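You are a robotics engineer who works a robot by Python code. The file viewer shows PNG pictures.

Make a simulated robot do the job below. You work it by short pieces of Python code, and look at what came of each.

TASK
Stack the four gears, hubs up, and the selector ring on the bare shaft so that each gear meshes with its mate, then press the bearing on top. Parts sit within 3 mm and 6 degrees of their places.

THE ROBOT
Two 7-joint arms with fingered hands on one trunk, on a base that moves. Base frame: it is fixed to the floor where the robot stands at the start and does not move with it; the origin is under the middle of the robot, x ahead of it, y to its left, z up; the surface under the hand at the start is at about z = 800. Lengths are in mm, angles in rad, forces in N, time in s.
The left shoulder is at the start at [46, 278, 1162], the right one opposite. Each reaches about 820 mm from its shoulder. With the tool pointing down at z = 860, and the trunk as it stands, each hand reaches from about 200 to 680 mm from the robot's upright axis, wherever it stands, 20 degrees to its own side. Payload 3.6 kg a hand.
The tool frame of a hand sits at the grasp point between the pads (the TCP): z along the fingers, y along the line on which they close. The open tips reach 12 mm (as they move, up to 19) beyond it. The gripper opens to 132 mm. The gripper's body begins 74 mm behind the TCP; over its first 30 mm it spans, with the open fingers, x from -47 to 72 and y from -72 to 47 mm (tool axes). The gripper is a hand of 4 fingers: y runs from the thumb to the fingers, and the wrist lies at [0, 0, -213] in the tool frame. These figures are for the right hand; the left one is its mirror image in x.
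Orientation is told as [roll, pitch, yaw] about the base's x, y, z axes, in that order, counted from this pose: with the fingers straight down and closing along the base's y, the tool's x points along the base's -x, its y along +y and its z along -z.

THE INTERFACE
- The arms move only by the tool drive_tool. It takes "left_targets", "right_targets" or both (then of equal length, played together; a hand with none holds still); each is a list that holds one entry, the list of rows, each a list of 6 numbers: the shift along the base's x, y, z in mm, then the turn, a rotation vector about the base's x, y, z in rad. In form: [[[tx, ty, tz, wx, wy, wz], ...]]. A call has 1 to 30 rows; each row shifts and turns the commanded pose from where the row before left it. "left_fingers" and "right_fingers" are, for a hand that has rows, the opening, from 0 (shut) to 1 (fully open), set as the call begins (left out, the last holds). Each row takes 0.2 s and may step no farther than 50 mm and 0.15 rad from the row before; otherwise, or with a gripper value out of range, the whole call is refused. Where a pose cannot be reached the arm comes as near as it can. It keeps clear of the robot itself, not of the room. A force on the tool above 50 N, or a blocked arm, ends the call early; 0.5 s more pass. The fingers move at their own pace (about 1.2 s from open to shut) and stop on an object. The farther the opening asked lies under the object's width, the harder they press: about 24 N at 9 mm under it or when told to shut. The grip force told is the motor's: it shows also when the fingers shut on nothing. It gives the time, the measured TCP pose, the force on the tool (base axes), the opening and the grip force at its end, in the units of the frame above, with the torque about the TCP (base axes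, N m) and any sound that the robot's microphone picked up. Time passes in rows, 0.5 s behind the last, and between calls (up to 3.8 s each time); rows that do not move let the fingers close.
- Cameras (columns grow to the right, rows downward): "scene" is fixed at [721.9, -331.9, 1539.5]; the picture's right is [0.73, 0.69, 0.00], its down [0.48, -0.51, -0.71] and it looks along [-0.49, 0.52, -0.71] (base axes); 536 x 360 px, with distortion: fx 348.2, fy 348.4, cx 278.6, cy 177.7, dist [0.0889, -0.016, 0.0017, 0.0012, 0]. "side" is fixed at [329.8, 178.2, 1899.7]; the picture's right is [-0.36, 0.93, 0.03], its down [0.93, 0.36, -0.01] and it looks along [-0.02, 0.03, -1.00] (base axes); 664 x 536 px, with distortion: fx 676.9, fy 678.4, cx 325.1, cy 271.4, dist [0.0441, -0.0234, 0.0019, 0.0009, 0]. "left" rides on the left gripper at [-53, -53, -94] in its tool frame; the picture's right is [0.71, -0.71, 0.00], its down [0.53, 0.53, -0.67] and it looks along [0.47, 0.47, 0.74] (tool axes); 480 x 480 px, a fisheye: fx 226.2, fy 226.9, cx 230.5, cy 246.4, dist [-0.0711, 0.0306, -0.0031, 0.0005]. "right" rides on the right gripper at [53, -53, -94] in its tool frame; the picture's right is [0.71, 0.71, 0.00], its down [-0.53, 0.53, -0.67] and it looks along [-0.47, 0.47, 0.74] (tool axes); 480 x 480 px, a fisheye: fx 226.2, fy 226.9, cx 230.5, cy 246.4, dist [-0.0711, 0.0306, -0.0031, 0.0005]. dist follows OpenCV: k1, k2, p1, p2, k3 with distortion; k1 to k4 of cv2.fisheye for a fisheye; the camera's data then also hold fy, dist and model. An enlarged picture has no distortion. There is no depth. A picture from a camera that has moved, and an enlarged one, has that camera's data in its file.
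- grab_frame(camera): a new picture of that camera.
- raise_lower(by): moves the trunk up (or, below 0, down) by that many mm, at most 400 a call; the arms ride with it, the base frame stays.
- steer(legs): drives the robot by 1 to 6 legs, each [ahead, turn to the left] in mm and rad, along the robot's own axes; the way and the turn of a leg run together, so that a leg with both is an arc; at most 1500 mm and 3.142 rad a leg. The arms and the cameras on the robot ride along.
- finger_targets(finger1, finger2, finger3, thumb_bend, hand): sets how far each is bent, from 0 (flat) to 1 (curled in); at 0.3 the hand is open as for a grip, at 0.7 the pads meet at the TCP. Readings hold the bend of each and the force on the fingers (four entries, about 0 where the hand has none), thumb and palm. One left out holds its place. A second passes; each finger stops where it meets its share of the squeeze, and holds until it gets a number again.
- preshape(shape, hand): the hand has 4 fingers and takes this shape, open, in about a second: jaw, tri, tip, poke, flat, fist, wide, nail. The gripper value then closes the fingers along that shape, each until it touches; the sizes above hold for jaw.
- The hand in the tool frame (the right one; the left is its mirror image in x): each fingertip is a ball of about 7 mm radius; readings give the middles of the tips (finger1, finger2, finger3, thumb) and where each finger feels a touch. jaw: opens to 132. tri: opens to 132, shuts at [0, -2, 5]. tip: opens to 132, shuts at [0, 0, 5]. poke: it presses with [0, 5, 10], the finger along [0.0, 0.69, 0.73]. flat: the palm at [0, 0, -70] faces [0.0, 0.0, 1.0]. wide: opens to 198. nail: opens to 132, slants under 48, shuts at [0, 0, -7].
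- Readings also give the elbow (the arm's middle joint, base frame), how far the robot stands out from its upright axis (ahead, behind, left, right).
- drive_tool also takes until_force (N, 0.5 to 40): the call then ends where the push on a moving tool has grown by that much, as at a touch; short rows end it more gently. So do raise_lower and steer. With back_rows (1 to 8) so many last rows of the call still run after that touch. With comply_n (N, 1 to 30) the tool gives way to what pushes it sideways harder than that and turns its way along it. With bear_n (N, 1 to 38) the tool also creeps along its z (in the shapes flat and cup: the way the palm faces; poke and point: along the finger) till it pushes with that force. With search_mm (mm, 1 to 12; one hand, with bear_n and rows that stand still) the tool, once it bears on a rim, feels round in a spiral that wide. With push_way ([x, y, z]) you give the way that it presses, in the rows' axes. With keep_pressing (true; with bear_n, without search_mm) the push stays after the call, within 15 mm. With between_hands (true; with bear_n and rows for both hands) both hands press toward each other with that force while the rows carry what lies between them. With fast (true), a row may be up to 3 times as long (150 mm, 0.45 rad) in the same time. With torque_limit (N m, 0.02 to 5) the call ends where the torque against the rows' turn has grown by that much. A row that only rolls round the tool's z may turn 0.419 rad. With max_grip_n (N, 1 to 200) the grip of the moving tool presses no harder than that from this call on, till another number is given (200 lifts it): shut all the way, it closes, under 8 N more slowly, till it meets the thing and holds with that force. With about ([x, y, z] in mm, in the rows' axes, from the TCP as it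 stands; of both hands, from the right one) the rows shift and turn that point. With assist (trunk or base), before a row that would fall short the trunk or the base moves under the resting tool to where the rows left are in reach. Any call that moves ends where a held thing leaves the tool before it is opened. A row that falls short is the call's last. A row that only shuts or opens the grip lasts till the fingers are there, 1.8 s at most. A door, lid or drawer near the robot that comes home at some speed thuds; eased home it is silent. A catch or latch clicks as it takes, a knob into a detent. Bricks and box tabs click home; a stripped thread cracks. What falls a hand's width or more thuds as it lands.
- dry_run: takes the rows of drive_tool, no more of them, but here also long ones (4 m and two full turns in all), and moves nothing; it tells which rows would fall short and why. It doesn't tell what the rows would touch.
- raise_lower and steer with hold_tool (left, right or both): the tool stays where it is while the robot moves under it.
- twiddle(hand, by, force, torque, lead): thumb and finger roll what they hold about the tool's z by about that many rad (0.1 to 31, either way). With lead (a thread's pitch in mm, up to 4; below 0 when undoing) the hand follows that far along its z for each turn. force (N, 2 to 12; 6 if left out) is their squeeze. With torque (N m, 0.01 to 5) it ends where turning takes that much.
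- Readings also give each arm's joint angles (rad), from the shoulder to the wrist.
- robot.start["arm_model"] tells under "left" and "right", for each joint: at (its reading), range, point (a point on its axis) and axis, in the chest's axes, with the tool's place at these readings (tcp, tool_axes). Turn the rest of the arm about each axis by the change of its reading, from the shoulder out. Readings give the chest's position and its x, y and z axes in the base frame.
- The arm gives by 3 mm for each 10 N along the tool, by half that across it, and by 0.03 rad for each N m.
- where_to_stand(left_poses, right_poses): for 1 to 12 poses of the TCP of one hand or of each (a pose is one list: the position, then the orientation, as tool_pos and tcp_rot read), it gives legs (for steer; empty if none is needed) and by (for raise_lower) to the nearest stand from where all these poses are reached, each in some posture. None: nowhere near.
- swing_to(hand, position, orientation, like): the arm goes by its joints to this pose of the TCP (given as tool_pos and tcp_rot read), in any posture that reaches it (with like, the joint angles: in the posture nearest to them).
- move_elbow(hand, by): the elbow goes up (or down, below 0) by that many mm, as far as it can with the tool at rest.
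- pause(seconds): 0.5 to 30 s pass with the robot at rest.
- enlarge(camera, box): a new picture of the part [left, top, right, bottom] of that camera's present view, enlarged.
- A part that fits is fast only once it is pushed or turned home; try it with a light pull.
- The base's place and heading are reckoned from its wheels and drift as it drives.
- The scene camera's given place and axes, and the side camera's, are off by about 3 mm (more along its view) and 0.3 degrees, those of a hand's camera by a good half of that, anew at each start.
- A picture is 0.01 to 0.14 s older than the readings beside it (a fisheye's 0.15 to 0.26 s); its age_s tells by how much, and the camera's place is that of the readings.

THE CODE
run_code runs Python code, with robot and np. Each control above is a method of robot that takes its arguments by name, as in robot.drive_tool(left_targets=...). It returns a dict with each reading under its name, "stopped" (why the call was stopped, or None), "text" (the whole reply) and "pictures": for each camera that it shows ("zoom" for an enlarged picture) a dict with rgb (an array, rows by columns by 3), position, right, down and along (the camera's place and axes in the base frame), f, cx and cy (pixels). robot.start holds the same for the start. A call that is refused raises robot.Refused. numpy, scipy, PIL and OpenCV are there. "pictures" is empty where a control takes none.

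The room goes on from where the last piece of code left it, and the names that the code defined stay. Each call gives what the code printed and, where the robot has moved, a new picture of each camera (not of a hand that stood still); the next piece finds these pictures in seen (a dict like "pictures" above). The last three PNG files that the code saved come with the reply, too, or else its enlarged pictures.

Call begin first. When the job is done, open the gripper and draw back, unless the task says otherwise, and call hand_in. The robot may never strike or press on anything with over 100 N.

Request:
begin()

```text
The code runs in /workdir/runs/start0.
time_s: 0.0
left_tool_pos: [390.9, 413.9, 1147.8]
left_tcp_rot: [0.0, 0.001, -0.001]
left_wrist_force: [0.5, 0.6, -0.8]
left_ft_torque: [0.01, -0.01, 0.0]
left_opening: 132.0
left_grasp_force: 0.1
left_shape: jaw
left_bend: [0.3, 0.3, 0.3, 0.3]
left_finger forces: [0.0, 0.0, 0.0, 0.0, 0.1, 0.0]
left_fingertips: [[-73.3, 0.0, 5.0], [-0.5, 72.4, 4.7], [72.9, 0.3, 5.1], [0.4, -73.3, 5.1]]
left_joint angles: [1.293, 1.52, -0.675, 1.792, -1.258, 2.011, -0.885]
left_elbow: [175.0, 555.8, 1232.7]
right_tool_pos: [350.7, 54.2, 1197.3]
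right_tcp_rot: [0.0, 0.0, 0.001]
right_wrist_force: [0.2, 0.8, 0.1]
right_ft_torque: [-0.01, -0.02, -0.01]
right_opening: 131.6
right_grasp_force: 0.1
right_shape: jaw
right_bend: [0.3, 0.3, 0.3, 0.3]
right_finger forces: [0.0, 0.1, 0.0, 0.0, 0.0, 0.0]
right_fingertips: [[71.7, -0.1, 5.2], [0.3, 71.9, 5.0], [-72.7, -0.4, 5.3], [0.3, -73.0, 4.7]]
right_joint angles: [1.946, 0.264, -0.848, 1.339, 1.817, -2.011, 0.038]
right_elbow: [331.3, -204.1, 1282.4]
trunk travel left (down, up): [-425.0, 251.0]
robot x, y, heading: [-1.3, 4.0, -0.002]
stands out: [471.0, 250.0, 622.0, 348.0]
chest position: [6.5, 0.3, 1148.0]
chest axes: [[0.9996, 0.0, -0.0294], [0.0, 1.0, -0.0001], [0.0294, 0.0001, 0.9996]]
at 0 s; pictures: scene, right, left, side
```

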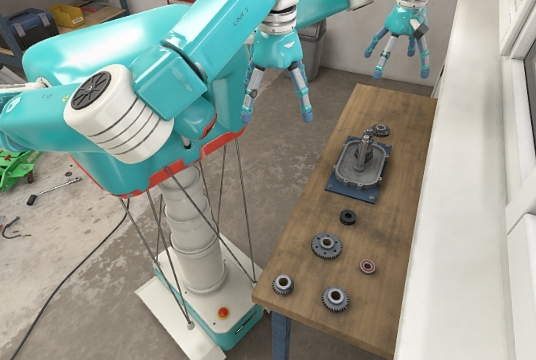

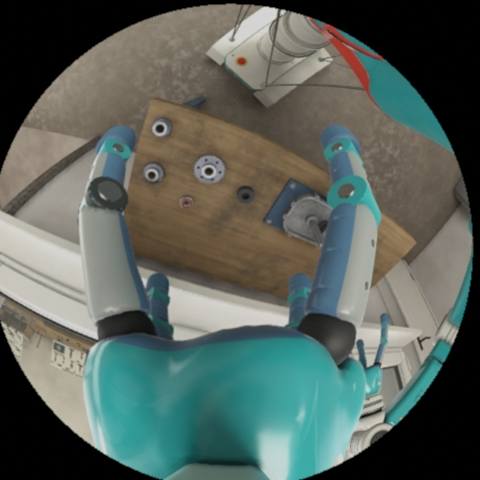

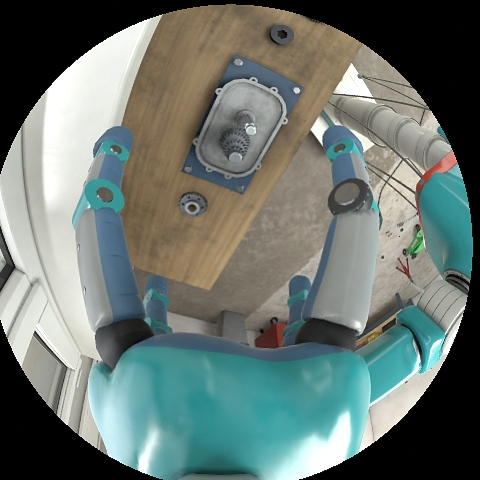

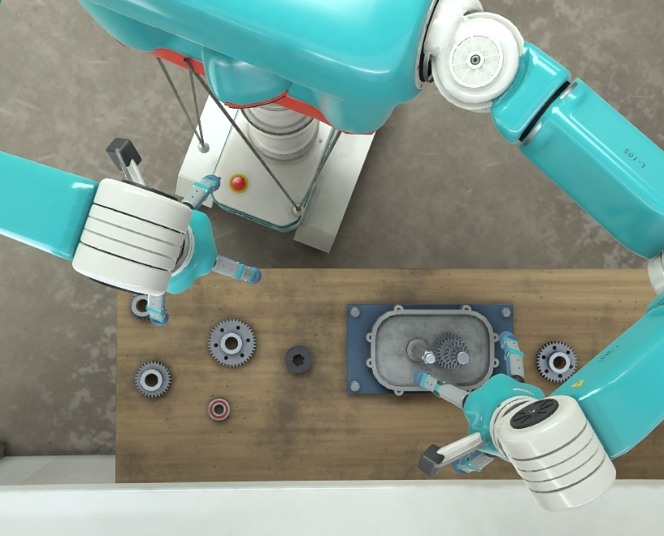

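```python
from PIL import Image
import cv2, json
print(robot.start.keys())
for k,v in robot.start['pictures'].items():
    print(k,{a:b for a,b in v.items() if a!='rgb'})
def save(p,name):
    Image.fromarray(p['rgb'] if isinstance(p,dict) else p).save(name)
z1=robot.enlarge(camera='side',box=[335,285,525,415])['pictures']['zoom']
print({a:b for a,b in z1.items() if a!='rgb'}, z1['rgb'].shape)
z2=robot.enlarge(camera='scene',box=[315,110,405,210])['pictures']['zoom']
z3=robot.enlarge(camera='left',box=[170,50,310,230])['pictures']['zoom']
save(z1,'a.png');save(z2,'b.png');save(z3,'c.png')
```

```text
dict_keys(['stopped', 'text', 'time_s', 'left_tool_pos', 'left_tcp_rot', 'left_wrist_force', 'left_ft_torque', 'left_opening', 'left_grasp_force', 'left_shape', 'left_bend', 'left_finger forces', 'left_fingertips', 'left_joint angles', 'left_elbow', 'right_tool_pos', 'right_tcp_rot', 'right_wrist_force', 'right_ft_torque', 'right_opening', 'right_grasp_force', 'right_shape', 'right_bend', 'right_finger forces', 'right_fingertips', 'right_joint angles', 'right_elbow', 'trunk travel left (down, up)', 'robot x, y, heading', 'stands out', 'chest position', 'chest axes', 'pictures', 'arm_model'])
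scene {'position': array([ 721.9, -331.9, 1539.5]), 'right': array([0.7264, 0.6872, 0.    ]), 'down': array([ 0.4846, -0.5123, -0.709 ]), 'along': array([-0.4873,  0.5151, -0.7052]), 'f': 348.2, 'cx': 278.6, 'cy': 177.7, 'fy': 348.4, 'dist': array([ 0.0889, -0.016 ,  0.0017,  0.0012,  0.    ]), 'model': 'radial', 'age_s': 0.126}
right {'position': array([ 295.4,    2.2, 1291.1]), 'right': array([-0.7086,  0.7056,  0.0013]), 'down': array([0.5259, 0.527 , 0.6676]), 'along': array([ 0.4703,  0.4738, -0.7446]), 'f': 226.2, 'cx': 230.5, 'cy': 246.4, 'fy': 226.9, 'dist': array([-0.0711,  0.0306, -0.0031,  0.0005]), 'model': 'fisheye', 'age_s': 0.204}
left {'position': array([ 442.8,  362.3, 1240.3]), 'right': array([-0.7073, -0.7069,  0.001 ]), 'down': array([-0.5251,  0.5265,  0.6686]), 'along': array([-0.4732,  0.4725, -0.7436]), 'f': 226.2, 'cx': 230.5, 'cy': 246.4, 'fy': 226.9, 'dist': array([-0.0711,  0.0306, -0.0031,  0.0005]), 'model': 'fisheye', 'age_s': 0.23}
side {'position': array([ 329.8,  178.2, 1899.7]), 'right': array([-0.3564,  0.9337,  0.0327]), 'down': array([ 0.934 ,  0.357 , -0.0131]), 'along': array([-0.024 ,  0.0259, -0.9994]), 'f': 676.9, 'cx': 325.1, 'cy': 271.4, 'fy': 678.4, 'dist': array([ 0.0441, -0.0234,  0.0019,  0.0009,  0.    ]), 'model': 'radial', 'age_s': 0.126}
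{'position': array([ 329.8,  178.2, 1899.7]), 'right': array([-0.3564,  0.9337,  0.0327]), 'down': array([ 0.934 ,  0.357 , -0.0131]), 'along': array([-0.024 ,  0.0259, -0.9994]), 'f': 2376.4, 'cx': -34.7, 'cy': -6.2, 'age_s': 0.126} (536, 664, 3)
at 0 s; pictures: a.png, b.png, c.png
```

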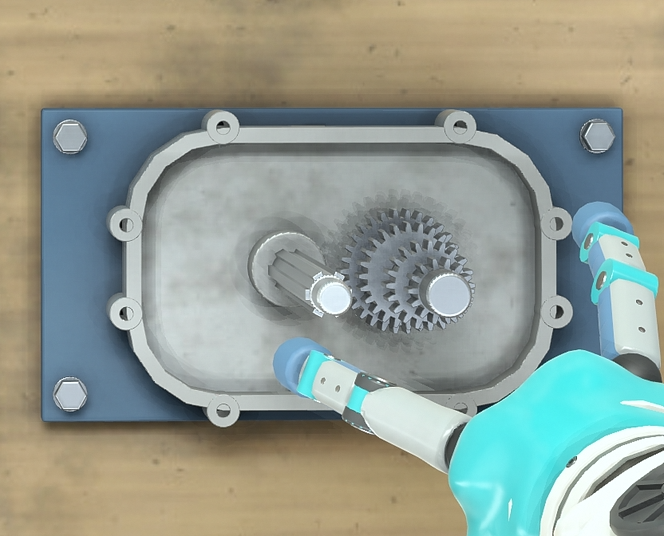

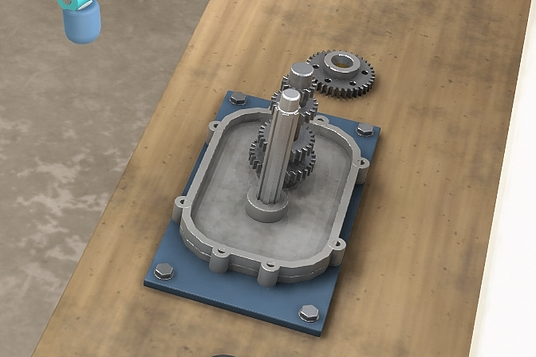

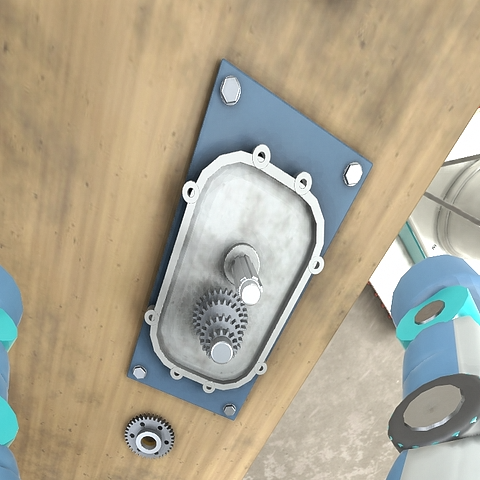

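```python
def zoom(cam,box):
    return robot.enlarge(camera=cam,box=[float(b) for b in box])['pictures']['zoom']
z1=zoom('side',[110,280,330,440])
z2=zoom('scene',[345,118,395,178])
z3=zoom('scene',[260,200,400,325])
save(z1,'a.png');save(z2,'b.png');save(z3,'c.png')
```

```text
at 0 s; pictures: a.png, b.png, c.png
```

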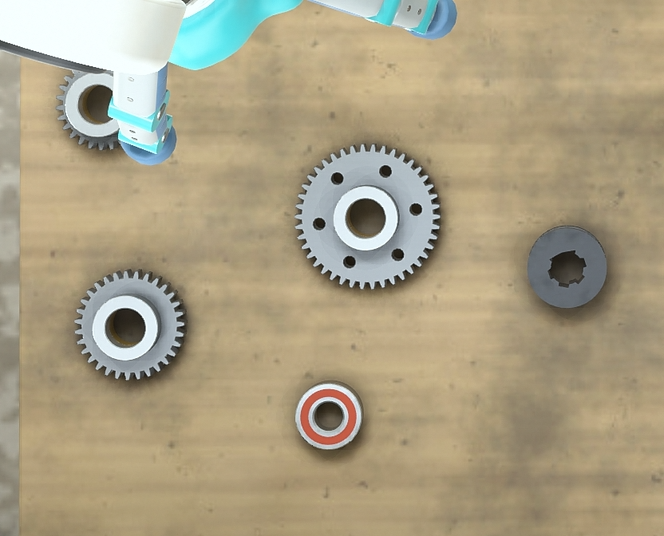

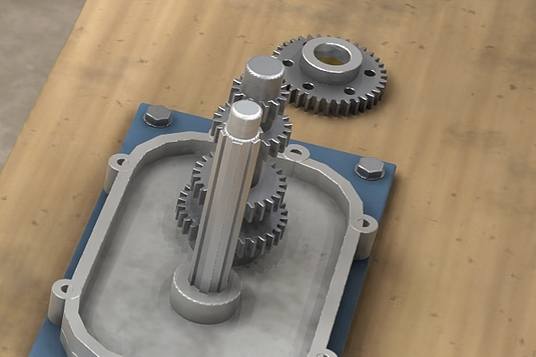

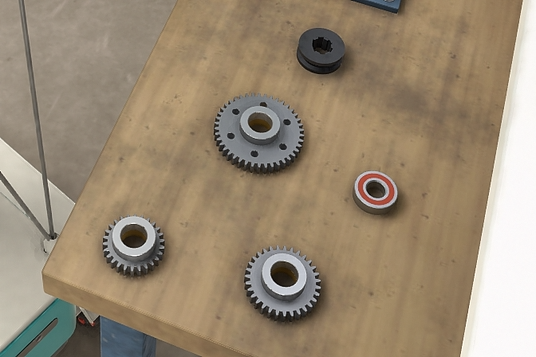

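```python
from scipy.spatial.transform import Rotation as Rot
from scipy.optimize import least_squares
np.set_printoptions(precision=3,suppress=True,linewidth=160)
def camR(p): return np.array([p['right'],p['down'],p['along']],float)
def camK(p): return np.array([[p['f'],0,p['cx']],[0,p.get('fy',p['f']),p['cy']],[0,0,1.]])
def ray(p,uv):
    uv=np.array(uv,float).reshape(-1,1,2)
    K=camK(p)
    if p.get('model')=='fisheye':
        n=cv2.fisheye.undistortPoints(uv,K,np.array(p['dist'],float))
    elif p.get('model')=='radial':
        n=cv2.undistortPoints(uv,K,np.array(p['dist'],float))
    else:
        n=(uv-np.array([p['cx'],p['cy']]))/p['f']
    n=n.reshape(-1,2)
    d=np.c_[n,np.ones(len(n))]@camR(p)
    d/=np.linalg.norm(d,axis=1,keepdims=True)
    return d[0] if len(d)==1 else d
def proj(p,X):
    X=np.array(X,float).reshape(-1,3)
    c=(X-p['position'])@camR(p).T
    K=camK(p)
    if p.get('model')=='fisheye':
        r=np.hypot(c[:,0],c[:,1]);th=np.arctan2(r,c[:,2]);k=p['dist']
        td=th*(1+k[0]*th**2+k[1]*th**4+k[2]*th**6+k[3]*th**8)
        s=td/np.maximum(r,1e-9)
        uv=np.c_[c[:,0]*s*K[0,0]+K[0,2],c[:,1]*s*K[1,1]+K[1,2]]
    elif p.get('model')=='radial':
        uv=cv2.projectPoints(c,np.zeros(3),np.zeros(3),K,np.array(p['dist'],float))[0].reshape(-1,2)
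    else:
        uv=c[:,:2]/c[:,2:]*p['f']+np.array([p['cx'],p['cy']])
    return uv[0] if len(uv)==1 else uv
def atz(p,uv,z):
    d=np.atleast_2d(ray(p,uv));o=np.array(p['position'])
    X=o+d*((z-o[2])/d[:,2:3])
    return X[0] if len(X)==1 else X
def tri(*obs):
    A=np.zeros((3,3));b=np.zeros(3)
    for p,uv in obs:
        d=ray(p,uv);M=np.eye(3)-np.outer(d,d);A+=M;b+=M@p['position']
    X=np.linalg.solve(A,b)
    return X,[round(float(np.linalg.norm(np.cross(X-p['position'],ray(p,uv)))),2) for p,uv in obs]
zs=zoom('side',[335,285,525,415]); zl=zoom('left',[170,50,310,230])
print('shaft top',tri((zs,(334,298)),(z2,(245,110)),(zl,(251,293))))
print('lay top',tri((zs,(449,295)),(z2,(264,67)),(zl,(221,352))))
print('collar top',tri((zs,(285,267)),(z2,(207,285)),(zl,(241,262))))
print('big',tri((z1,(366,218)),(z3,(259,121))))
print('mid2',tri((z1,(125,328)),(z3,(284,273))))
print('small',tri((z1,(96,103)),(z3,(134,235))))
print('ring',tri((z1,(567,268)),(z3,(322,45))))
print('bearing',tri((z1,(328,416)),(z3,(375,188))))
S=robot.start['pictures']
print('g3',tri((S['side'],(559,362)),(z2,(331,52)),(zl,(149,442))))
print('corner',tri((S['side'],(117,268)),(z3,(43,272))))
print(robot.start['arm_model'])
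```

```text
shaft top (array([372.459, 387.908, 938.3  ]), [3.86, 1.84, 4.99])
lay top (array([354.854, 434.548, 927.93 ]), [3.85, 2.19, 5.24])
collar top (array([373.375, 386.481, 829.263]), [5.68, 1.98, 6.63])
big (array([463.735, 109.206, 823.568]), [1.71, 1.71])
mid2 (array([561.48 ,  13.185, 824.114]), [2.1, 2.1])
small (array([458.158, -42.052, 824.805]), [2.9, 2.9])
ring (array([452.075, 217.103, 818.545]), [2.22, 2.22])
bearing (array([569.039, 127.282, 815.181]), [1.87, 1.87])
g3 (array([309.355, 608.848, 819.268]), [4.38, 2.49, 5.8])
corner (array([ 419.721, -104.511,  802.334]), [3.35, 3.35])
{'left': {'at': [1.29242, 1.52036, -0.67527, 1.79176, -1.25821, 2.01132, -0.88523], 'range': [[-1.15192, 2.96706], [-0.40143, 2.56563], [-2.56563, 2.56563], [0.03491, 2.51327], [-2.86234, 2.86234], [-2.00713, 2.00713], [-3.00197, 3.00197]], 'point': [[19.0, 214.5, 1.5], [38.3, 278.2, 15.4], [69.2, 364.8, 33.0], [164.0, 555.8, 88.6], [241.7, 526.9, 138.3], [376.3, 414.8, 225.8], [377.9, 414.8, 170.8]], 'axis': [[0.0002, -0.9553, -0.2956], [0.274, -0.2842, 0.9188], [-0.33, -0.9251, -0.1878], [0.5338, -0.0188, -0.8454], [-0.6873, 0.5727, -0.4468], [0.6328, 0.7741, 0.0187], [-0.0295, 0.0, 0.9996]], 'slides': [False, False, False, False, False, False, False], 'tcp': [382.6, 414.8, 13.0], 'tool_axes': [[-0.9996, 0.0, -0.0295], [0.0, 1.0, 0.0], [0.0295, 0.0, -0.9996]]}, 'right': {'at': [1.94639, 0.2632, -0.84858, 1.33919, 1.81706, -2.01062, 0.03892], 'range': [[-1.15192, 2.96706], [-0.40143, 2.56563], [-2.56563, 2.56563], [0.03491, 2.51327], [-2.86234, 2.86234], [-2.00713, 2.00713], [-3.00197, 3.00197]], 'point': [[19.0, -214.7, 1.5], [37.7, -274.6, 27.7], [124.7, -261.1, 59.6], [319.8, -203.7, 144.2], [343.6, -122.3, 190.7], [334.2, 54.8, 273.8], [335.8, 54.8, 218.8]], 'axis':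 [[-0.0002, -0.9554, 0.2955], [0.3676, -0.2749, -0.8884], [0.9294, 0.1435, 0.3401], [-0.2533, -0.4223, 0.8703], [-0.048, 0.9041, 0.4247], [0.9988, 0.0391, 0.0295], [0.0296, 0.0001, -0.9996]], 'slides': [False, False, False, False, False, False, False], 'tcp': [340.5, 54.8, 61.0], 'tool_axes': [[-0.9996, -0.0002, -0.0296], [-0.0002, 1.0, 0.0001], [0.0296, 0.0001, -0.9996]]}}
at 0 s; pictures: 008_zoom.png, 009_zoom.png
```

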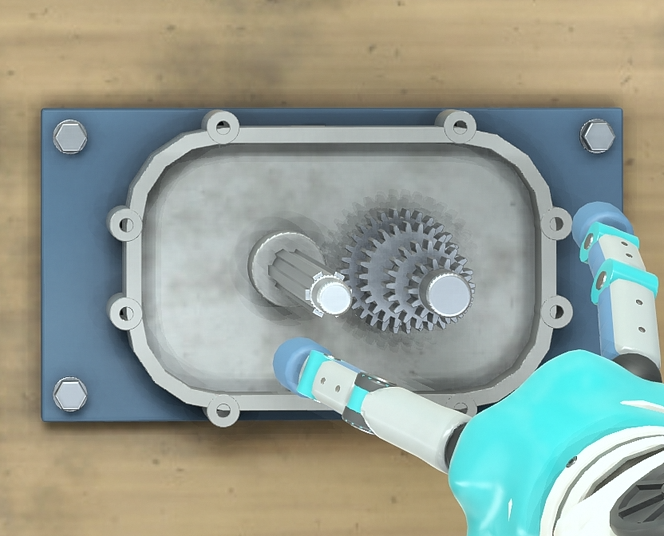

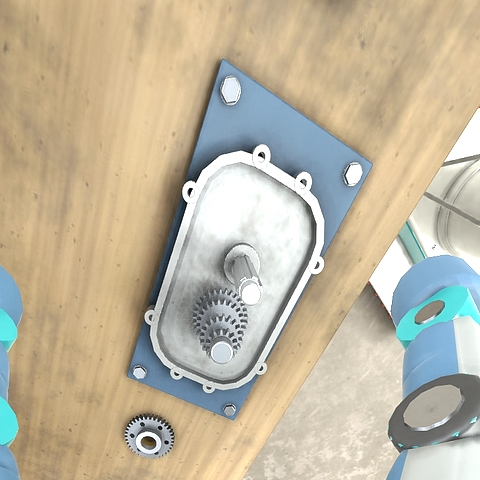

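```python
def zoom_at(cam,X,half,p=None):
    p=p or last[cam]
    u,v=proj(p,X)
    H,W=p['rgb'].shape[:2]
    a=W/H
    return zoom(cam,[u-half*a,v-half,u+half*a,v+half])
last=dict(robot.start['pictures'])
ims=[]
Z={}
for n,uv in dict(big=(232,343),mid2=(153,379),g3=(557,361),ring=(299,359),bearing=(219,409),small=(143,306)).items():
    u,v=uv
    z=zoom('side',[u-55.3,v-44.7,u+55.3,v+44.7]);Z[n]=z
    ims.append(cv2.resize(z['rgb'][268-170:268+170,332-170:332+170],(510,510),interpolation=cv2.INTER_CUBIC))
save(np.vstack([np.hstack(ims[:3]),np.hstack(ims[3:])]),'a.png')
print(z['f'])
z=zoom('side',[437-55.3,352-44.7,437+55.3,352+44.7]);Z['lay']=z
save(cv2.resize(z['rgb'],None,fx=2,fy=2,interpolation=cv2.INTER_CUBIC),'b.png')
```

```text
4077.1
at 0 s; pictures: a.png, b.png
```

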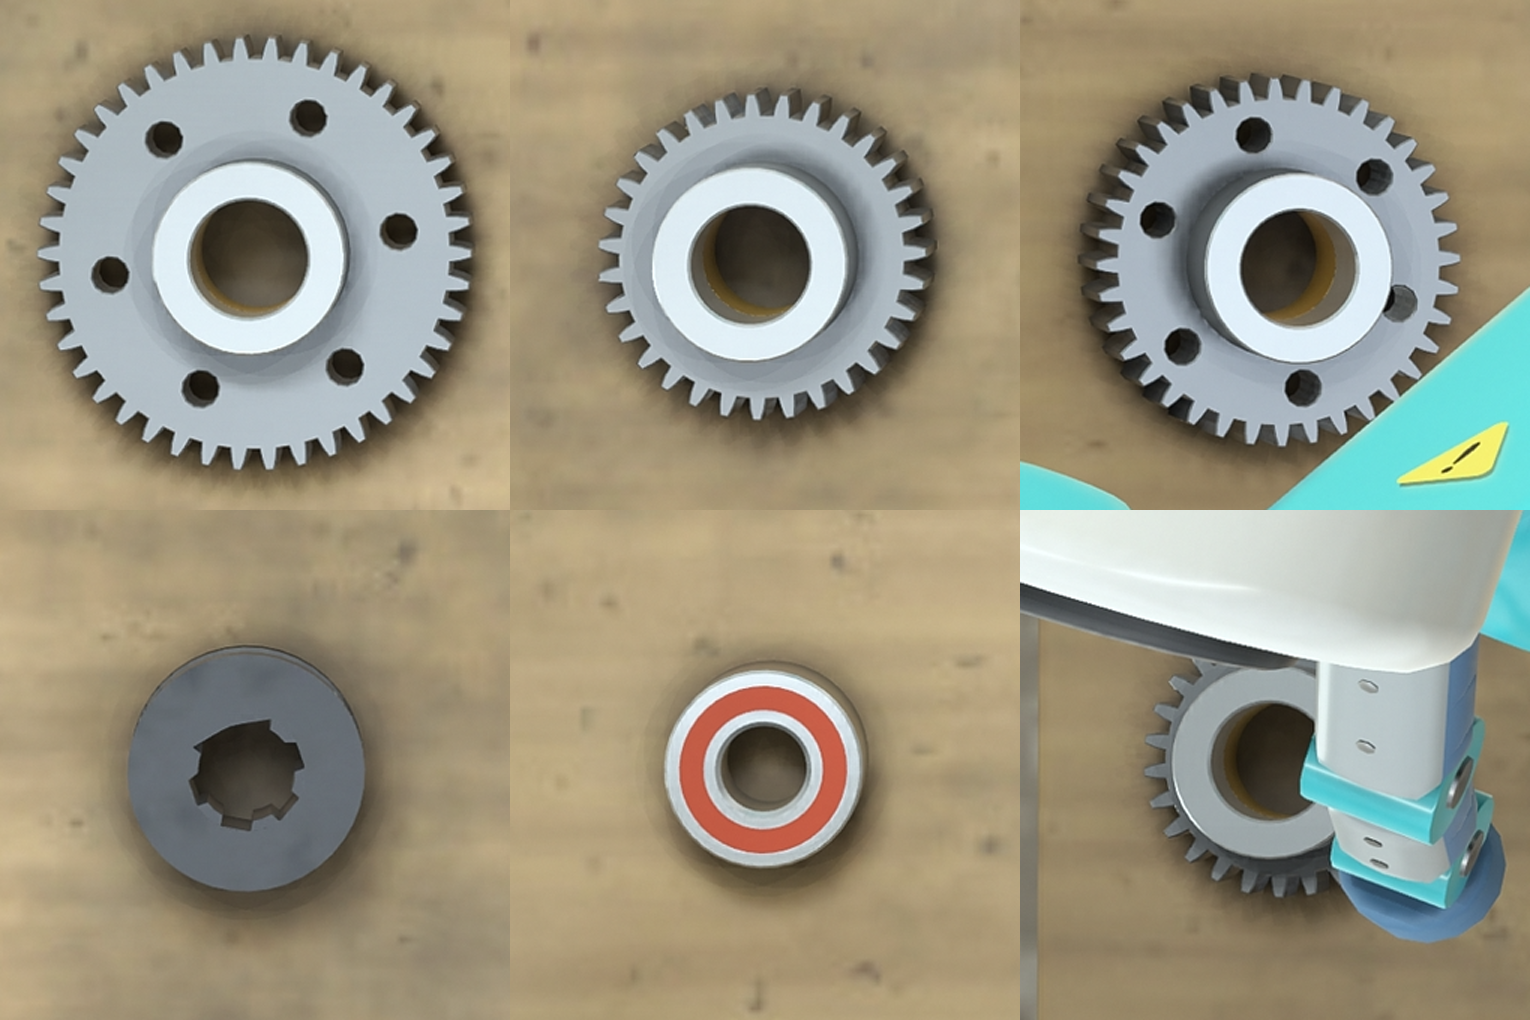

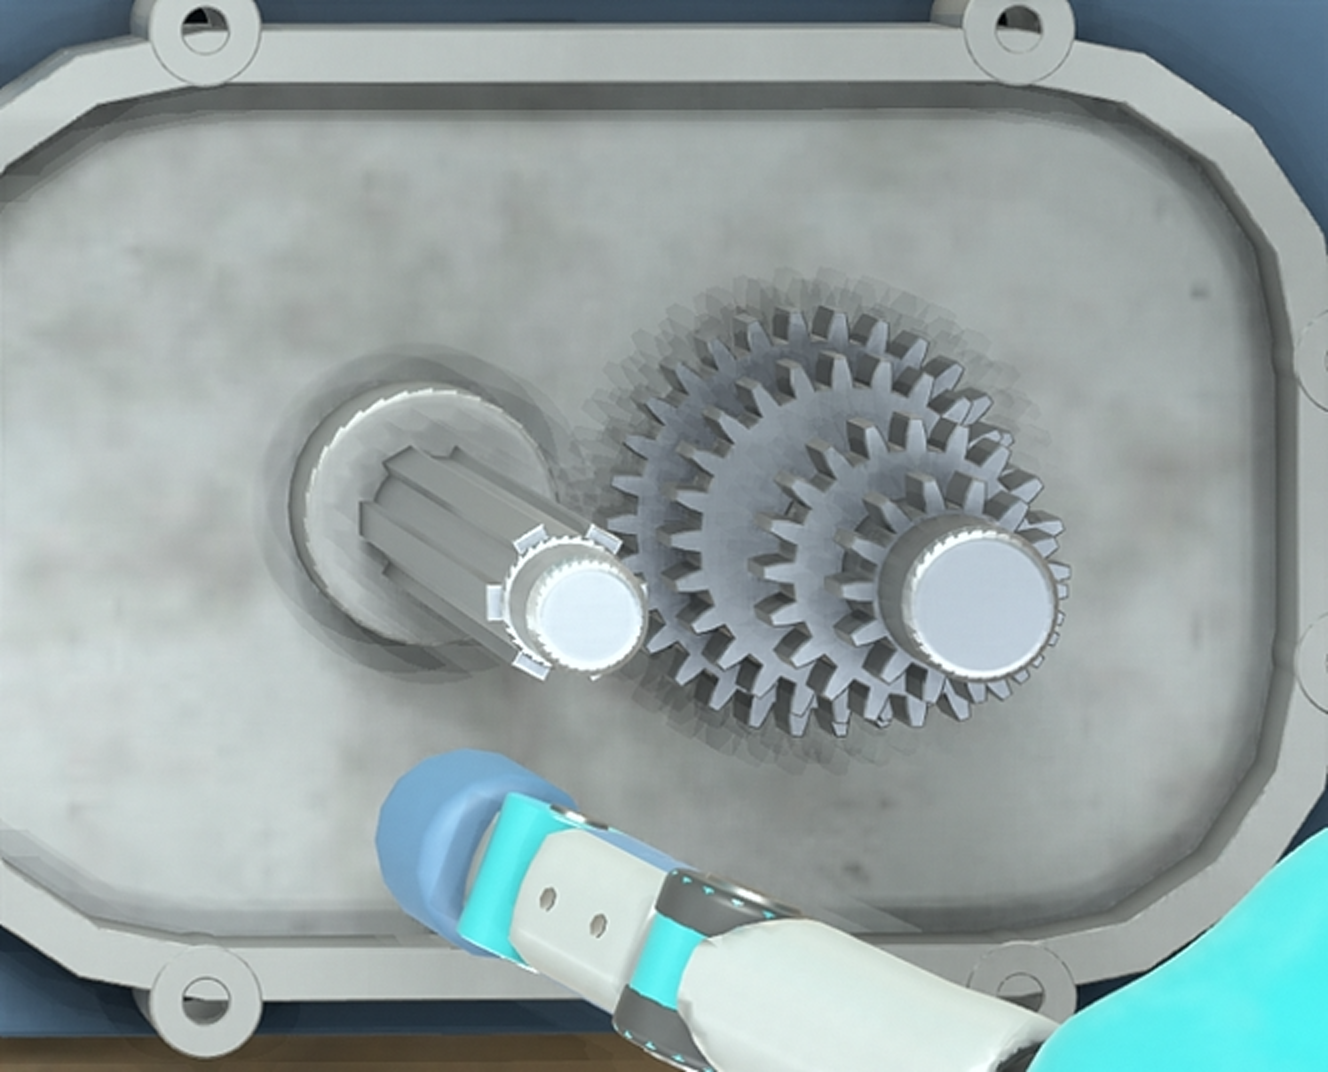

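```python
R0=np.diag([-1.,1,-1])
st=dict(robot.start)
def upd(r):
    global st
    for k,v in r.items():
        if k!='pictures': st[k]=v
    for k,v in r.get('pictures',{}).items():
        if k!='zoom': last[k]=v
    return r
def rpyR(rpy): return Rot.from_euler('xyz',rpy)
def pose(h='left'): return np.array(st[h+'_tool_pos'],float),rpyR(st[h+'_tcp_rot'])
def toolR(h='left'): return pose(h)[1].as_matrix()@R0
def mkrows(p0,r0,p1,r1,step=40,astep=0.12,nmin=1):
    dp=np.array(p1,float)-p0; rv=(r1*r0.inv()).as_rotvec()
    n=int(max(nmin,np.ceil(np.linalg.norm(dp)/step),np.ceil(np.linalg.norm(rv)/astep)))
    return [list(map(float,np.r_[dp/n,rv/n]))]*n
def show(h='left',r=None):
    print('t',st['time_s'],h,'pos',np.array(st[h+'_tool_pos']),'rot',np.degrees(st[h+'_tcp_rot']).round(2),'F',st[h+'_wrist_force'],'T',st[h+'_ft_torque'],'open',st[h+'_opening'],'grip',st[h+'_grasp_force'],'stopped',st.get('stopped'))
def drive(h,rows,fingers=None,**kw):
    a={h+'_targets':[[list(map(float,x)) for x in rows]]}
    if fingers is not None: a[h+'_fingers']=float(fingers)
    return upd(robot.drive_tool(**a,**kw))
def dry(h,p,rpy):
    p0,r0=pose(h)
    r=robot.dry_run(**{h+'_targets':[mkrows(p0,r0,p,rpyR(np.radians(rpy)),step=100,astep=0.3)]})
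    return r['text']
for p,y in [((458,-42,830),-24),((561,13,830),-24),((569,127,830),-24),((464,109,830),-24),((309,609,830),-24),((372,388,860),-24),((372,388,860),66),((372,388,860),-114)]:
    print(p,y,dry('left',p,(0,0,y)))
print(robot.where_to_stand(left_poses=[[458,-42,815,0,0,-0.4],[561,13,815,0,0,-.4],[569,127,815,0,0,-.4],[309,609,815,0,0,0],[372,388,860,0,0,-.4],[372,388,1000,0,0,-.4]])['text'])
```

```text
(458, -42, 830) -24 every row is in reach
left fingertips at the last pose, as now bent (base frame): [[524.0, -71.0, 826.0], [487.0, 26.0, 826.0], [390.0, -12.0, 826.0], [427.0, -108.0, 826.0]]
(561, 13, 830) -24 every row is in reach
left fingertips at the last pose, as now bent (base frame): [[627.0, -16.0, 826.0], [590.0, 81.0, 826.0], [493.0, 44.0, 826.0], [531.0, -53.0, 826.0]]
(569, 127, 830) -24 every row is in reach
left fingertips at the last pose, as now bent (base frame): [[634.0, 98.0, 826.0], [597.0, 195.0, 826.0], [501.0, 157.0, 826.0], [538.0, 61.0, 826.0]]
(464, 109, 830) -24 every row is in reach
left fingertips at the last pose, as now bent (base frame): [[529.0, 80.0, 826.0], [492.0, 177.0, 826.0], [396.0, 139.0, 826.0], [433.0, 43.0, 826.0]]
(309, 609, 830) -24 every row is in reach
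left fingertips at the last pose, as now bent (base frame): [[374.0, 580.0, 827.0], [337.0, 677.0, 826.0], [241.0, 640.0, 826.0], [278.0, 543.0, 826.0]]
(372, 388, 860) -24 every row is in reach
left fingertips at the last pose, as now bent (base frame): [[438.0, 359.0, 856.0], [400.0, 456.0, 856.0], [304.0, 419.0, 856.0], [341.0, 322.0, 856.0]]
(372, 388, 860) 66 every row is in reach
left fingertips at the last pose, as now bent (base frame): [[401.0, 456.0, 857.0], [304.0, 418.0, 856.0], [341.0, 322.0, 856.0], [438.0, 359.0, 856.0]]
(372, 388, 860) -114 every row is in reach
left fingertips at the last pose, as now bent (base frame): [[341.0, 322.0, 856.0], [438.0, 359.0, 856.0], [401.0, 456.0, 856.0], [304.0, 419.0, 856.0]]
legs: [[150.0, 0.0]]
by: 0.0
at 0 s; pictures: scene, side
```

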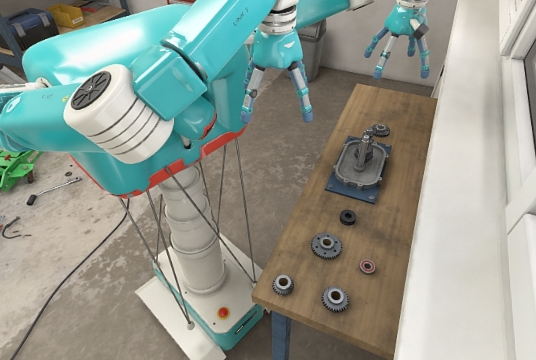

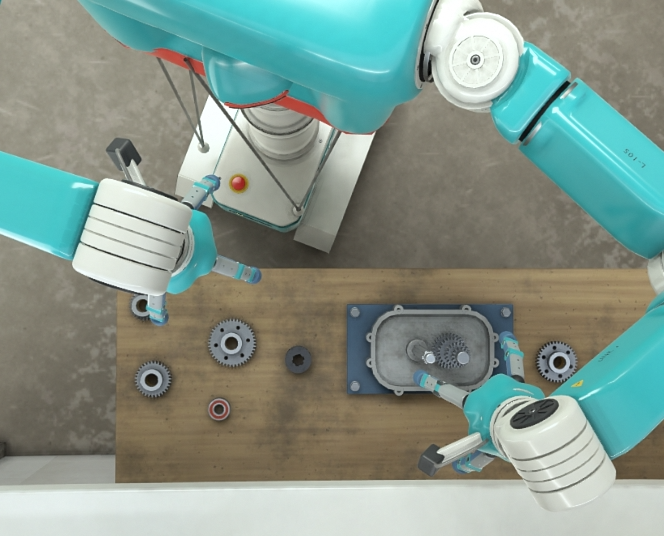

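```python
ims=[]
Z0=[0,0,0,0,0,0]
for sh in ['jaw','tri','tip','nail']:
    r=upd(robot.preshape(shape=sh,hand='left'))
    r=drive('left',[Z0]*2,fingers=34/132)
    print(sh,st['left_opening'],st['left_bend'],st['left_fingertips'])
    z=zoom_at('scene',np.array(st['left_tool_pos'])+[0,0,45],45)
    ims.append(z['rgb'])
save(np.vstack([np.hstack(ims[:2]),np.hstack(ims[2:])]),'a.png')
print(r['text'])
```

```text
jaw 34.7 [0.6, 0.6, 0.6, 0.59] [[-22.9, -0.3, 5.5], [0.2, 23.8, 4.9], [22.9, 0.5, 4.6], [-0.6, -23.7, 4.6]]
Traceback (most recent call last):
  File "code6", line 8, in <module>
    z=zoom_at('scene',np.array(st['left_tool_pos'])+[0,0,45],45)
  File "code4", line 7, in zoom_at
    return zoom(cam,[u-half*a,v-half,u+half*a,v+half])
  File "code2", line 3, in zoom
    return robot.enlarge(camera=cam,box=[float(b) for b in box])['pictures']['zoom']
           ~~~~~~~~~~~~~^^^^^^^^^^^^^^^^^^^^^^^^^^^^^^^^^^^^^^^^
Refused: -1.9418180994224485 is not a number from 0 to 360
at 4 s; pictures: scene, left, side
```

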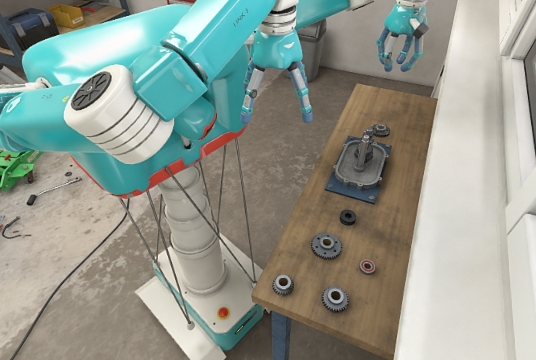

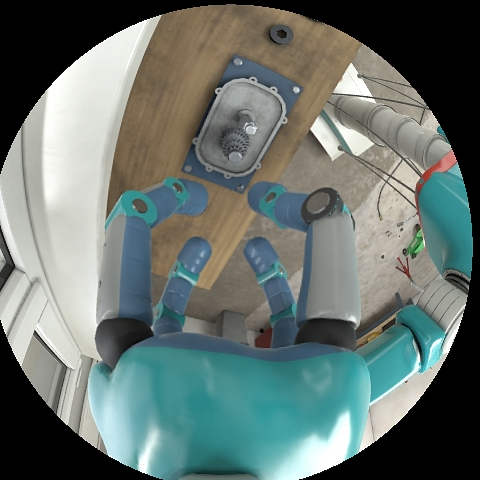

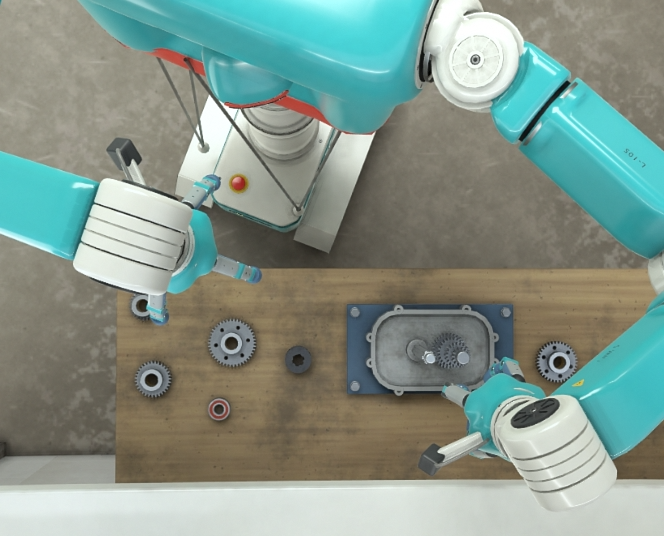

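```python
def zoom_at(cam,X,half,p=None):
    p=p or last[cam]
    u,v=proj(p,X)
    H,W=p['rgb'].shape[:2]
    a=W/H
    u=np.clip(u,half*a,W-half*a);v=np.clip(v,half,H-half)
    return zoom(cam,[u-half*a,v-half,u+half*a,v+half])
def go(h,p,rpy=None,step=40,astep=0.12,fingers=None,hold=0,**kw):
    p0,r0=pose(h)
    r1=r0 if rpy is None else rpyR(np.radians(rpy))
    rows=mkrows(p0,r0,p,r1,step,astep)+[Z0]*hold
    r=None
    while rows:
        r=drive(h,rows[:30],fingers=fingers,**kw);rows=rows[30:]
        if r['stopped']: break
    show(h)
    return r
print(dry('right',(300,-380,1100),(0,0,0)))
r=go('right',(300,-380,1100),(0,0,0));print(r['text'])
r=go('left',(400,290,1020),(0,0,-24));print(r['text'])
```

```text
every row is in reach
right fingertips at the last pose, as now bent (base frame): [[229.0, -380.0, 1097.0], [301.0, -308.0, 1097.0], [373.0, -380.0, 1097.0], [301.0, -453.0, 1097.0]]
t 7.6 right pos [ 301.1 -379.6 1101.8] rot [0.   0.   0.06] F [0.4, -0.6, -0.1] T [0.01, 0.03, -0.02] open 131.6 grip 0.2 stopped None
time_s: 7.6
left_tool_pos: [390.3, 414.4, 1150.1]
left_tcp_rot: [0.0, 0.003, -0.001]
left_wrist_force: [-0.5, 0.1, 0.5]
left_ft_torque: [0.01, 0.02, 0.0]
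left_opening: 34.7
left_grasp_force: 0.1
left_shape: jaw
left_bend: [0.6, 0.6, 0.6, 0.59]
left_finger forces: [0.0, 0.1, 0.0, 0.1, 0.1, 0.0]
left_fingertips: [[-22.9, -0.3, 5.5], [0.2, 23.8, 4.9], [22.9, 0.5, 4.6], [-0.6, -23.7, 4.6]]
left_joint angles: [1.297, 1.522, -0.674, 1.791, -1.255, 2.018, -0.885]
left_elbow: [174.0, 556.7, 1230.2]
right_tool_pos: [301.1, -379.6, 1101.8]
right_tcp_rot: [0.0, 0.0, 0.001]
right_wrist_force: [0.4, -0.6, -0.1]
right_ft_torque: [0.01, 0.03, -0.02]
right_opening: 131.6
right_grasp_force: 0.2
right_shape: jaw
right_bend: [0.3, 0.3, 0.3, 0.3]
right_finger forces: [0.0, 0.0, 0.0, 0.0, 0.0, 0.0]
right_fingertips: [[71.7, -0.1, 5.2], [0.3, 71.9, 5.0], [-72.7, -0.4, 5.3], [0.3, -73.0, 4.7]]
right_joint angles: [1.374, 1.819, -0.895, 2.244, 2.068, -1.709, -0.737]
right_elbow: [91.2, -569.9, 1264.9]
right joints allow a turn about the tool's z of: [3.665, -2.269]
trunk travel left (down, up): [-425.0, 251.0]
robot x, y, heading: [-1.3, 4.0, -0.002]
stands out: [468.0, 250.0, 622.0, 646.0]
chest position: [6.8, 0.7, 1147.6]
chest axes: [[0.9996, 0.0, -0.0294], [0.0, 1.0, 0.0], [0.0294, 0.0, 0.9996]]
t 9.2 left pos [ 397.9  289.6 1017.7] rot [  0.11  -0.06 -24.01] F [-0.2, 0.4, 0.2] T [-0.01, -0.03, 0.03] open 34.7 grip 0.1 stopped None
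time_s: 9.2
left_tool_pos: [397.9, 289.6, 1017.7]
left_tcp_rot: [0.002, -0.001, -0.419]
left_wrist_force: [-0.2, 0.4, 0.2]
left_ft_torque: [-0.01, -0.03, 0.03]
left_opening: 34.7
left_grasp_force: 0.1
left_shape: jaw
left_bend: [0.6, 0.6, 0.6, 0.59]
left_finger forces: [0.1, 0.1, 0.0, 0.0, 0.1, 0.0]
left_fingertips: [[-22.9, -0.3, 5.5], [0.2, 23.8, 4.9], [22.9, 0.5, 4.6], [-0.6, -23.7, 4.6]]
left_joint angles: [1.272, 1.281, -0.939, 2.061, -1.414, 1.709, -0.916]
left_elbow: [235.0, 526.1, 1188.1]
right_tool_pos: [300.9, -379.5, 1101.9]
right_tcp_rot: [0.0, 0.002, 0.001]
right_wrist_force: [0.3, 0.0, 0.5]
right_ft_torque: [0.01, 0.0, -0.01]
right_opening: 131.6
right_grasp_force: 0.0
right_shape: jaw
right_bend: [0.3, 0.3, 0.3, 0.3]
right_finger forces: [0.1, 0.0, 0.1, 0.1, 0.0, 0.1]
right_fingertips: [[71.7, -0.1, 5.2], [0.3, 71.9, 5.0], [-72.7, -0.4, 5.3], [0.3, -73.0, 4.7]]
right_joint angles: [1.377, 1.819, -0.894, 2.243, 2.072, -1.712, -0.737]
right_elbow: [91.4, -571.1, 1263.9]
left joints allow a turn about the tool's z of: [2.094, -3.84]
trunk travel left (down, up): [-425.0, 251.0]
robot x, y, heading: [-1.3, 4.0, -0.002]
stands out: [454.0, 250.0, 591.0, 645.0]
chest position: [6.7, -0.1, 1144.7]
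chest axes: [[0.9996, 0.0, -0.0296], [0.0, 1.0, -0.0001], [0.0296, 0.0001, 0.9996]]
at 9 s; pictures: scene, right, left, side
```

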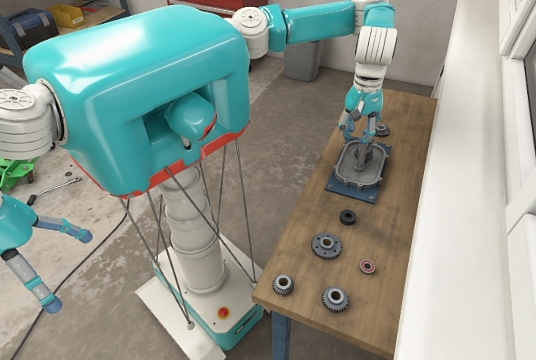

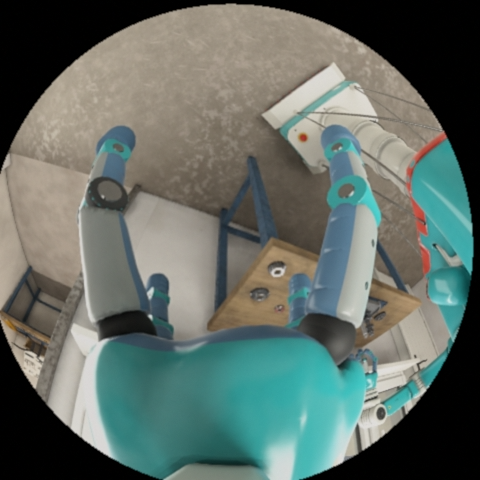

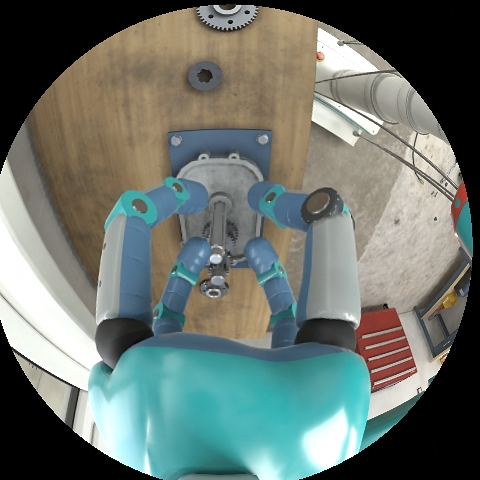

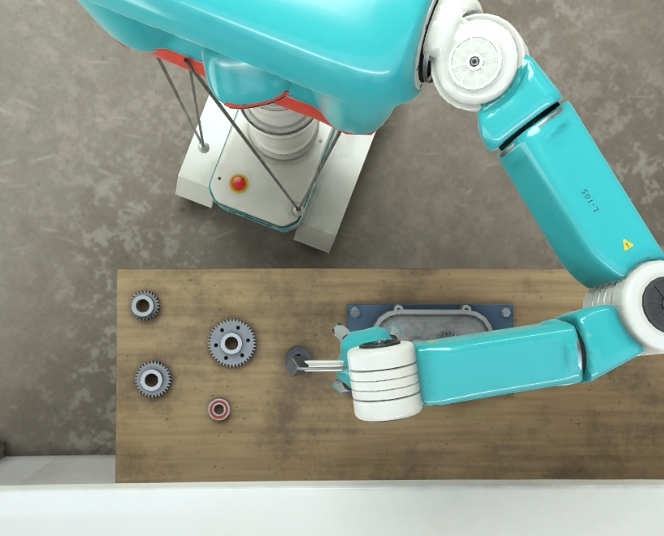

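```python
ims=[];ims2=[]
for sh in ['jaw','tri','tip','nail']:
    if sh!='jaw': r=upd(robot.preshape(shape=sh,hand='left'))
    r=drive('left',[Z0]*2,fingers=34/132)
    print(sh,st['left_opening'],st['left_bend'],st['left_fingertips'])
    z=zoom_at('scene',np.array(st['left_tool_pos'])+[0,0,45],45)
    ims.append(z['rgb']);ims2.append(last['left']['rgb'])
save(np.vstack([np.hstack(ims[:2]),np.hstack(ims[2:])]),'a.png')
save(np.vstack([np.hstack(ims2[:2]),np.hstack(ims2[2:])]),'b.png')
show()
```

```text
jaw 34.7 [0.6, 0.6, 0.6, 0.59] [[-22.9, -0.3, 5.5], [0.2, 23.8, 4.9], [22.9, 0.5, 4.6], [-0.6, -23.7, 4.6]]
tri 34.1 [0.63, 0.63, 0.63, 0.59] [[-19.1, -0.4, 4.8], [-0.2, 18.5, 4.1], [19.3, 0.4, 4.2], [0.3, -23.1, 4.2]]
tip 32.1 [0.06, 0.61, 0.06, 0.6] [[-96.0, 1.3, -8.9], [0.1, 20.3, 4.3], [95.8, 0.1, -9.8], [-0.2, -22.7, 4.4]]
nail 32.8 [0.06, 0.65, 0.06, 0.53] [[-94.4, -0.1, -8.0], [-0.3, 22.8, -7.4], [94.2, -0.4, -7.9], [0.6, -24.0, -6.8]]
t 20.0 left pos [ 398.1  289.7 1017.9] rot [ -0.06   0.   -23.95] F [-0.8, 0.3, 0.2] T [0.0, -0.02, -0.02] open 32.8 grip 0.0 stopped None
at 20 s; pictures: scene, side, a.png, b.png
```

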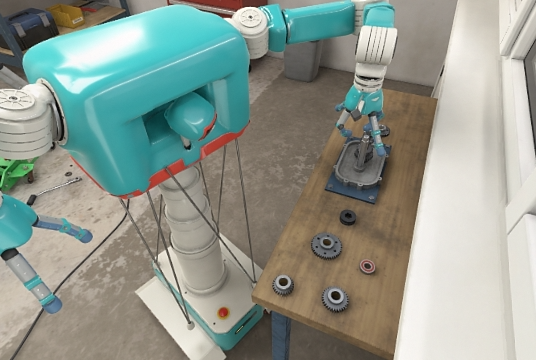

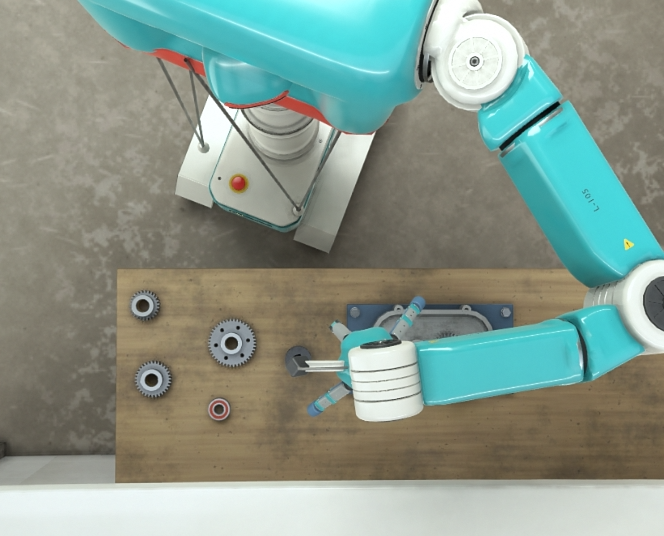

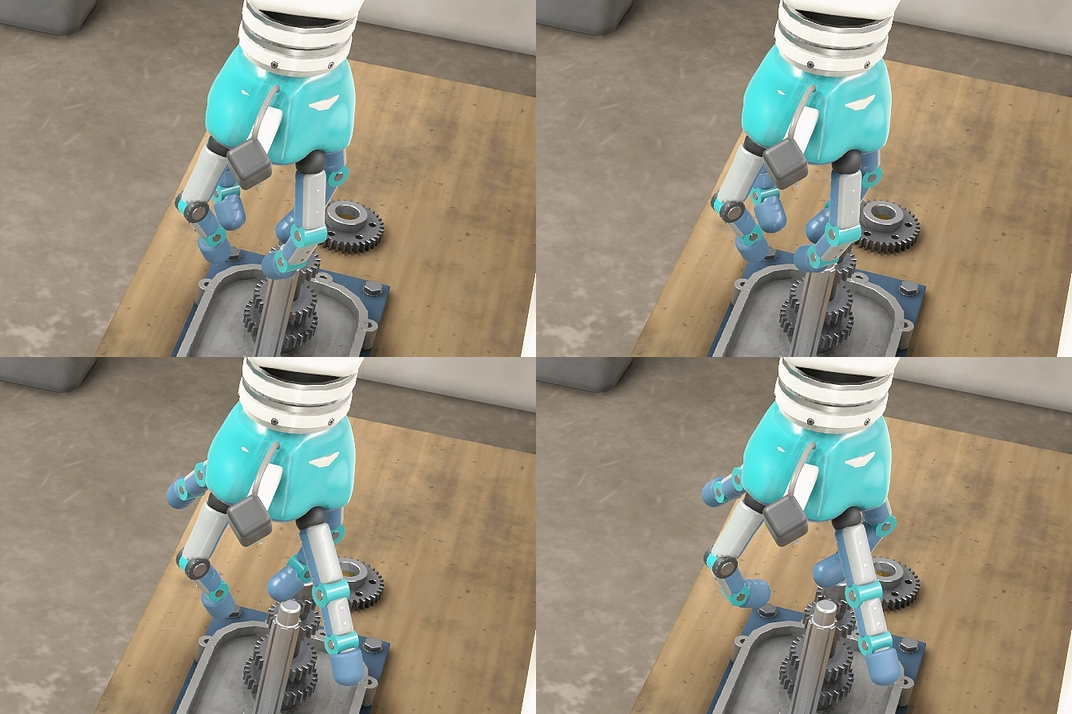

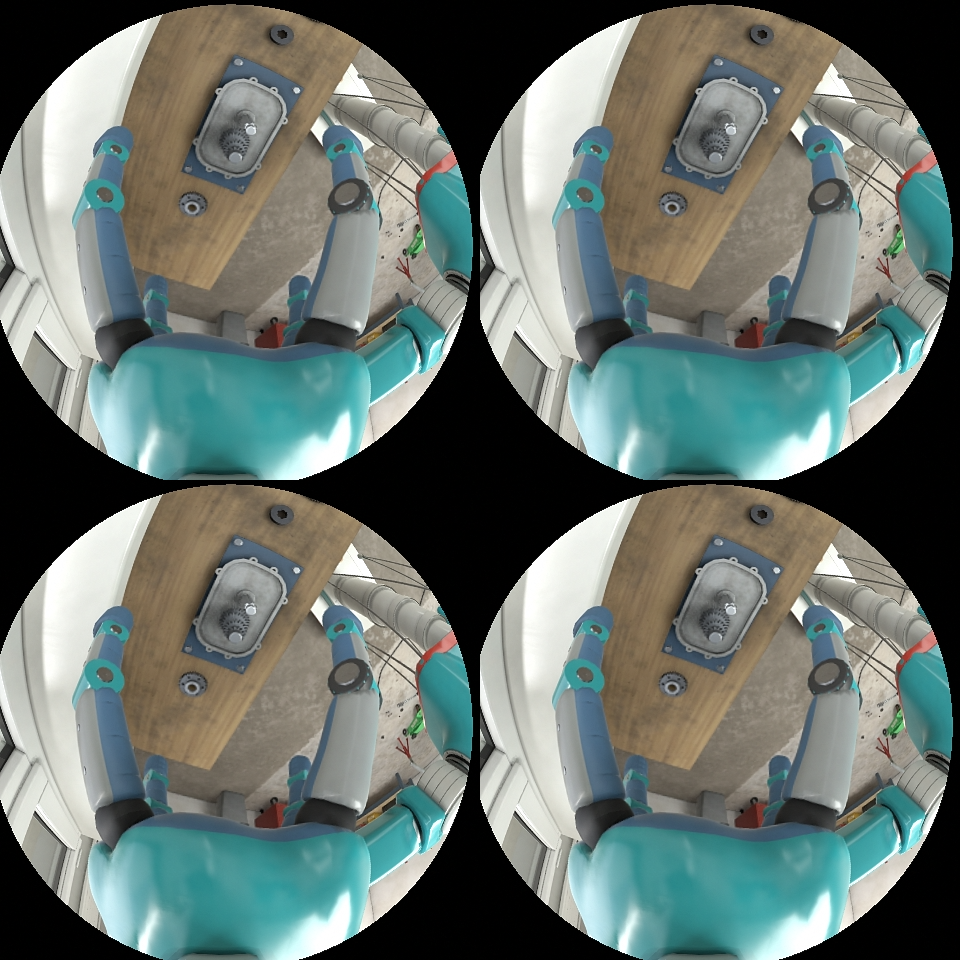

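```python
def grab(cam):
    r=robot.grab_frame(camera=cam);upd(r);return r['pictures'][cam]
def look(cam,X,half):
    grab(cam);return zoom_at(cam,X,half)
upd(robot.preshape(shape='jaw',hand='left'))
ex=np.array([0.934,0.357,0]);ey=np.array([-0.357,0.934,0]);ez=np.array([0,0,1.])
SH=np.array([372.5,387.5,0])
P=SH+25*ey-110*ex
print(P,dry('left',P+[0,0,1000],(0,0,-114)))
r=go('left',P+[0,0,1000],(0,0,-114))
print(dry('left',P+[0,0,880],(0,0,-114)))
r=go('left',P+[0,0,880],(0,0,-114));print(st['left_joint angles'])
V1=look('left',SH+25*ey+[0,0,880],75)
save(cv2.resize(V1['rgb'],None,fx=2,fy=2,interpolation=cv2.INTER_CUBIC),'a.png')
```

```text
[260.835 371.58    0.   ] every row is in reach
left fingertips at the last pose, as now bent (base frame): [[232.0, 304.0, 996.0], [328.0, 343.0, 995.0], [290.0, 435.0, 993.0], [197.0, 401.0, 995.0]]
t 24.2 left pos [ 261.9  371.1 1001.8] rot [  -0.23   -0.29 -114.02] F [0.4, 0.1, -0.2] T [0.02, 0.01, 0.01] open 131.3 grip 0.1 stopped None
every row is in reach
left fingertips at the last pose, as now bent (base frame): [[231.0, 305.0, 874.0], [327.0, 343.0, 874.0], [289.0, 434.0, 871.0], [194.0, 402.0, 874.0]]
t 25.5 left pos [262.  371.5 879.6] rot [   0.29   -0.17 -113.96] F [-0.2, -0.4, 0.5] T [0.03, 0.0, 0.01] open 131.3 grip 0.1 stopped None
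[0.457, 1.684, -0.721, 2.489, -1.744, 1.276, -2.548]
at 26 s; pictures: scene, left, side, a.png
```

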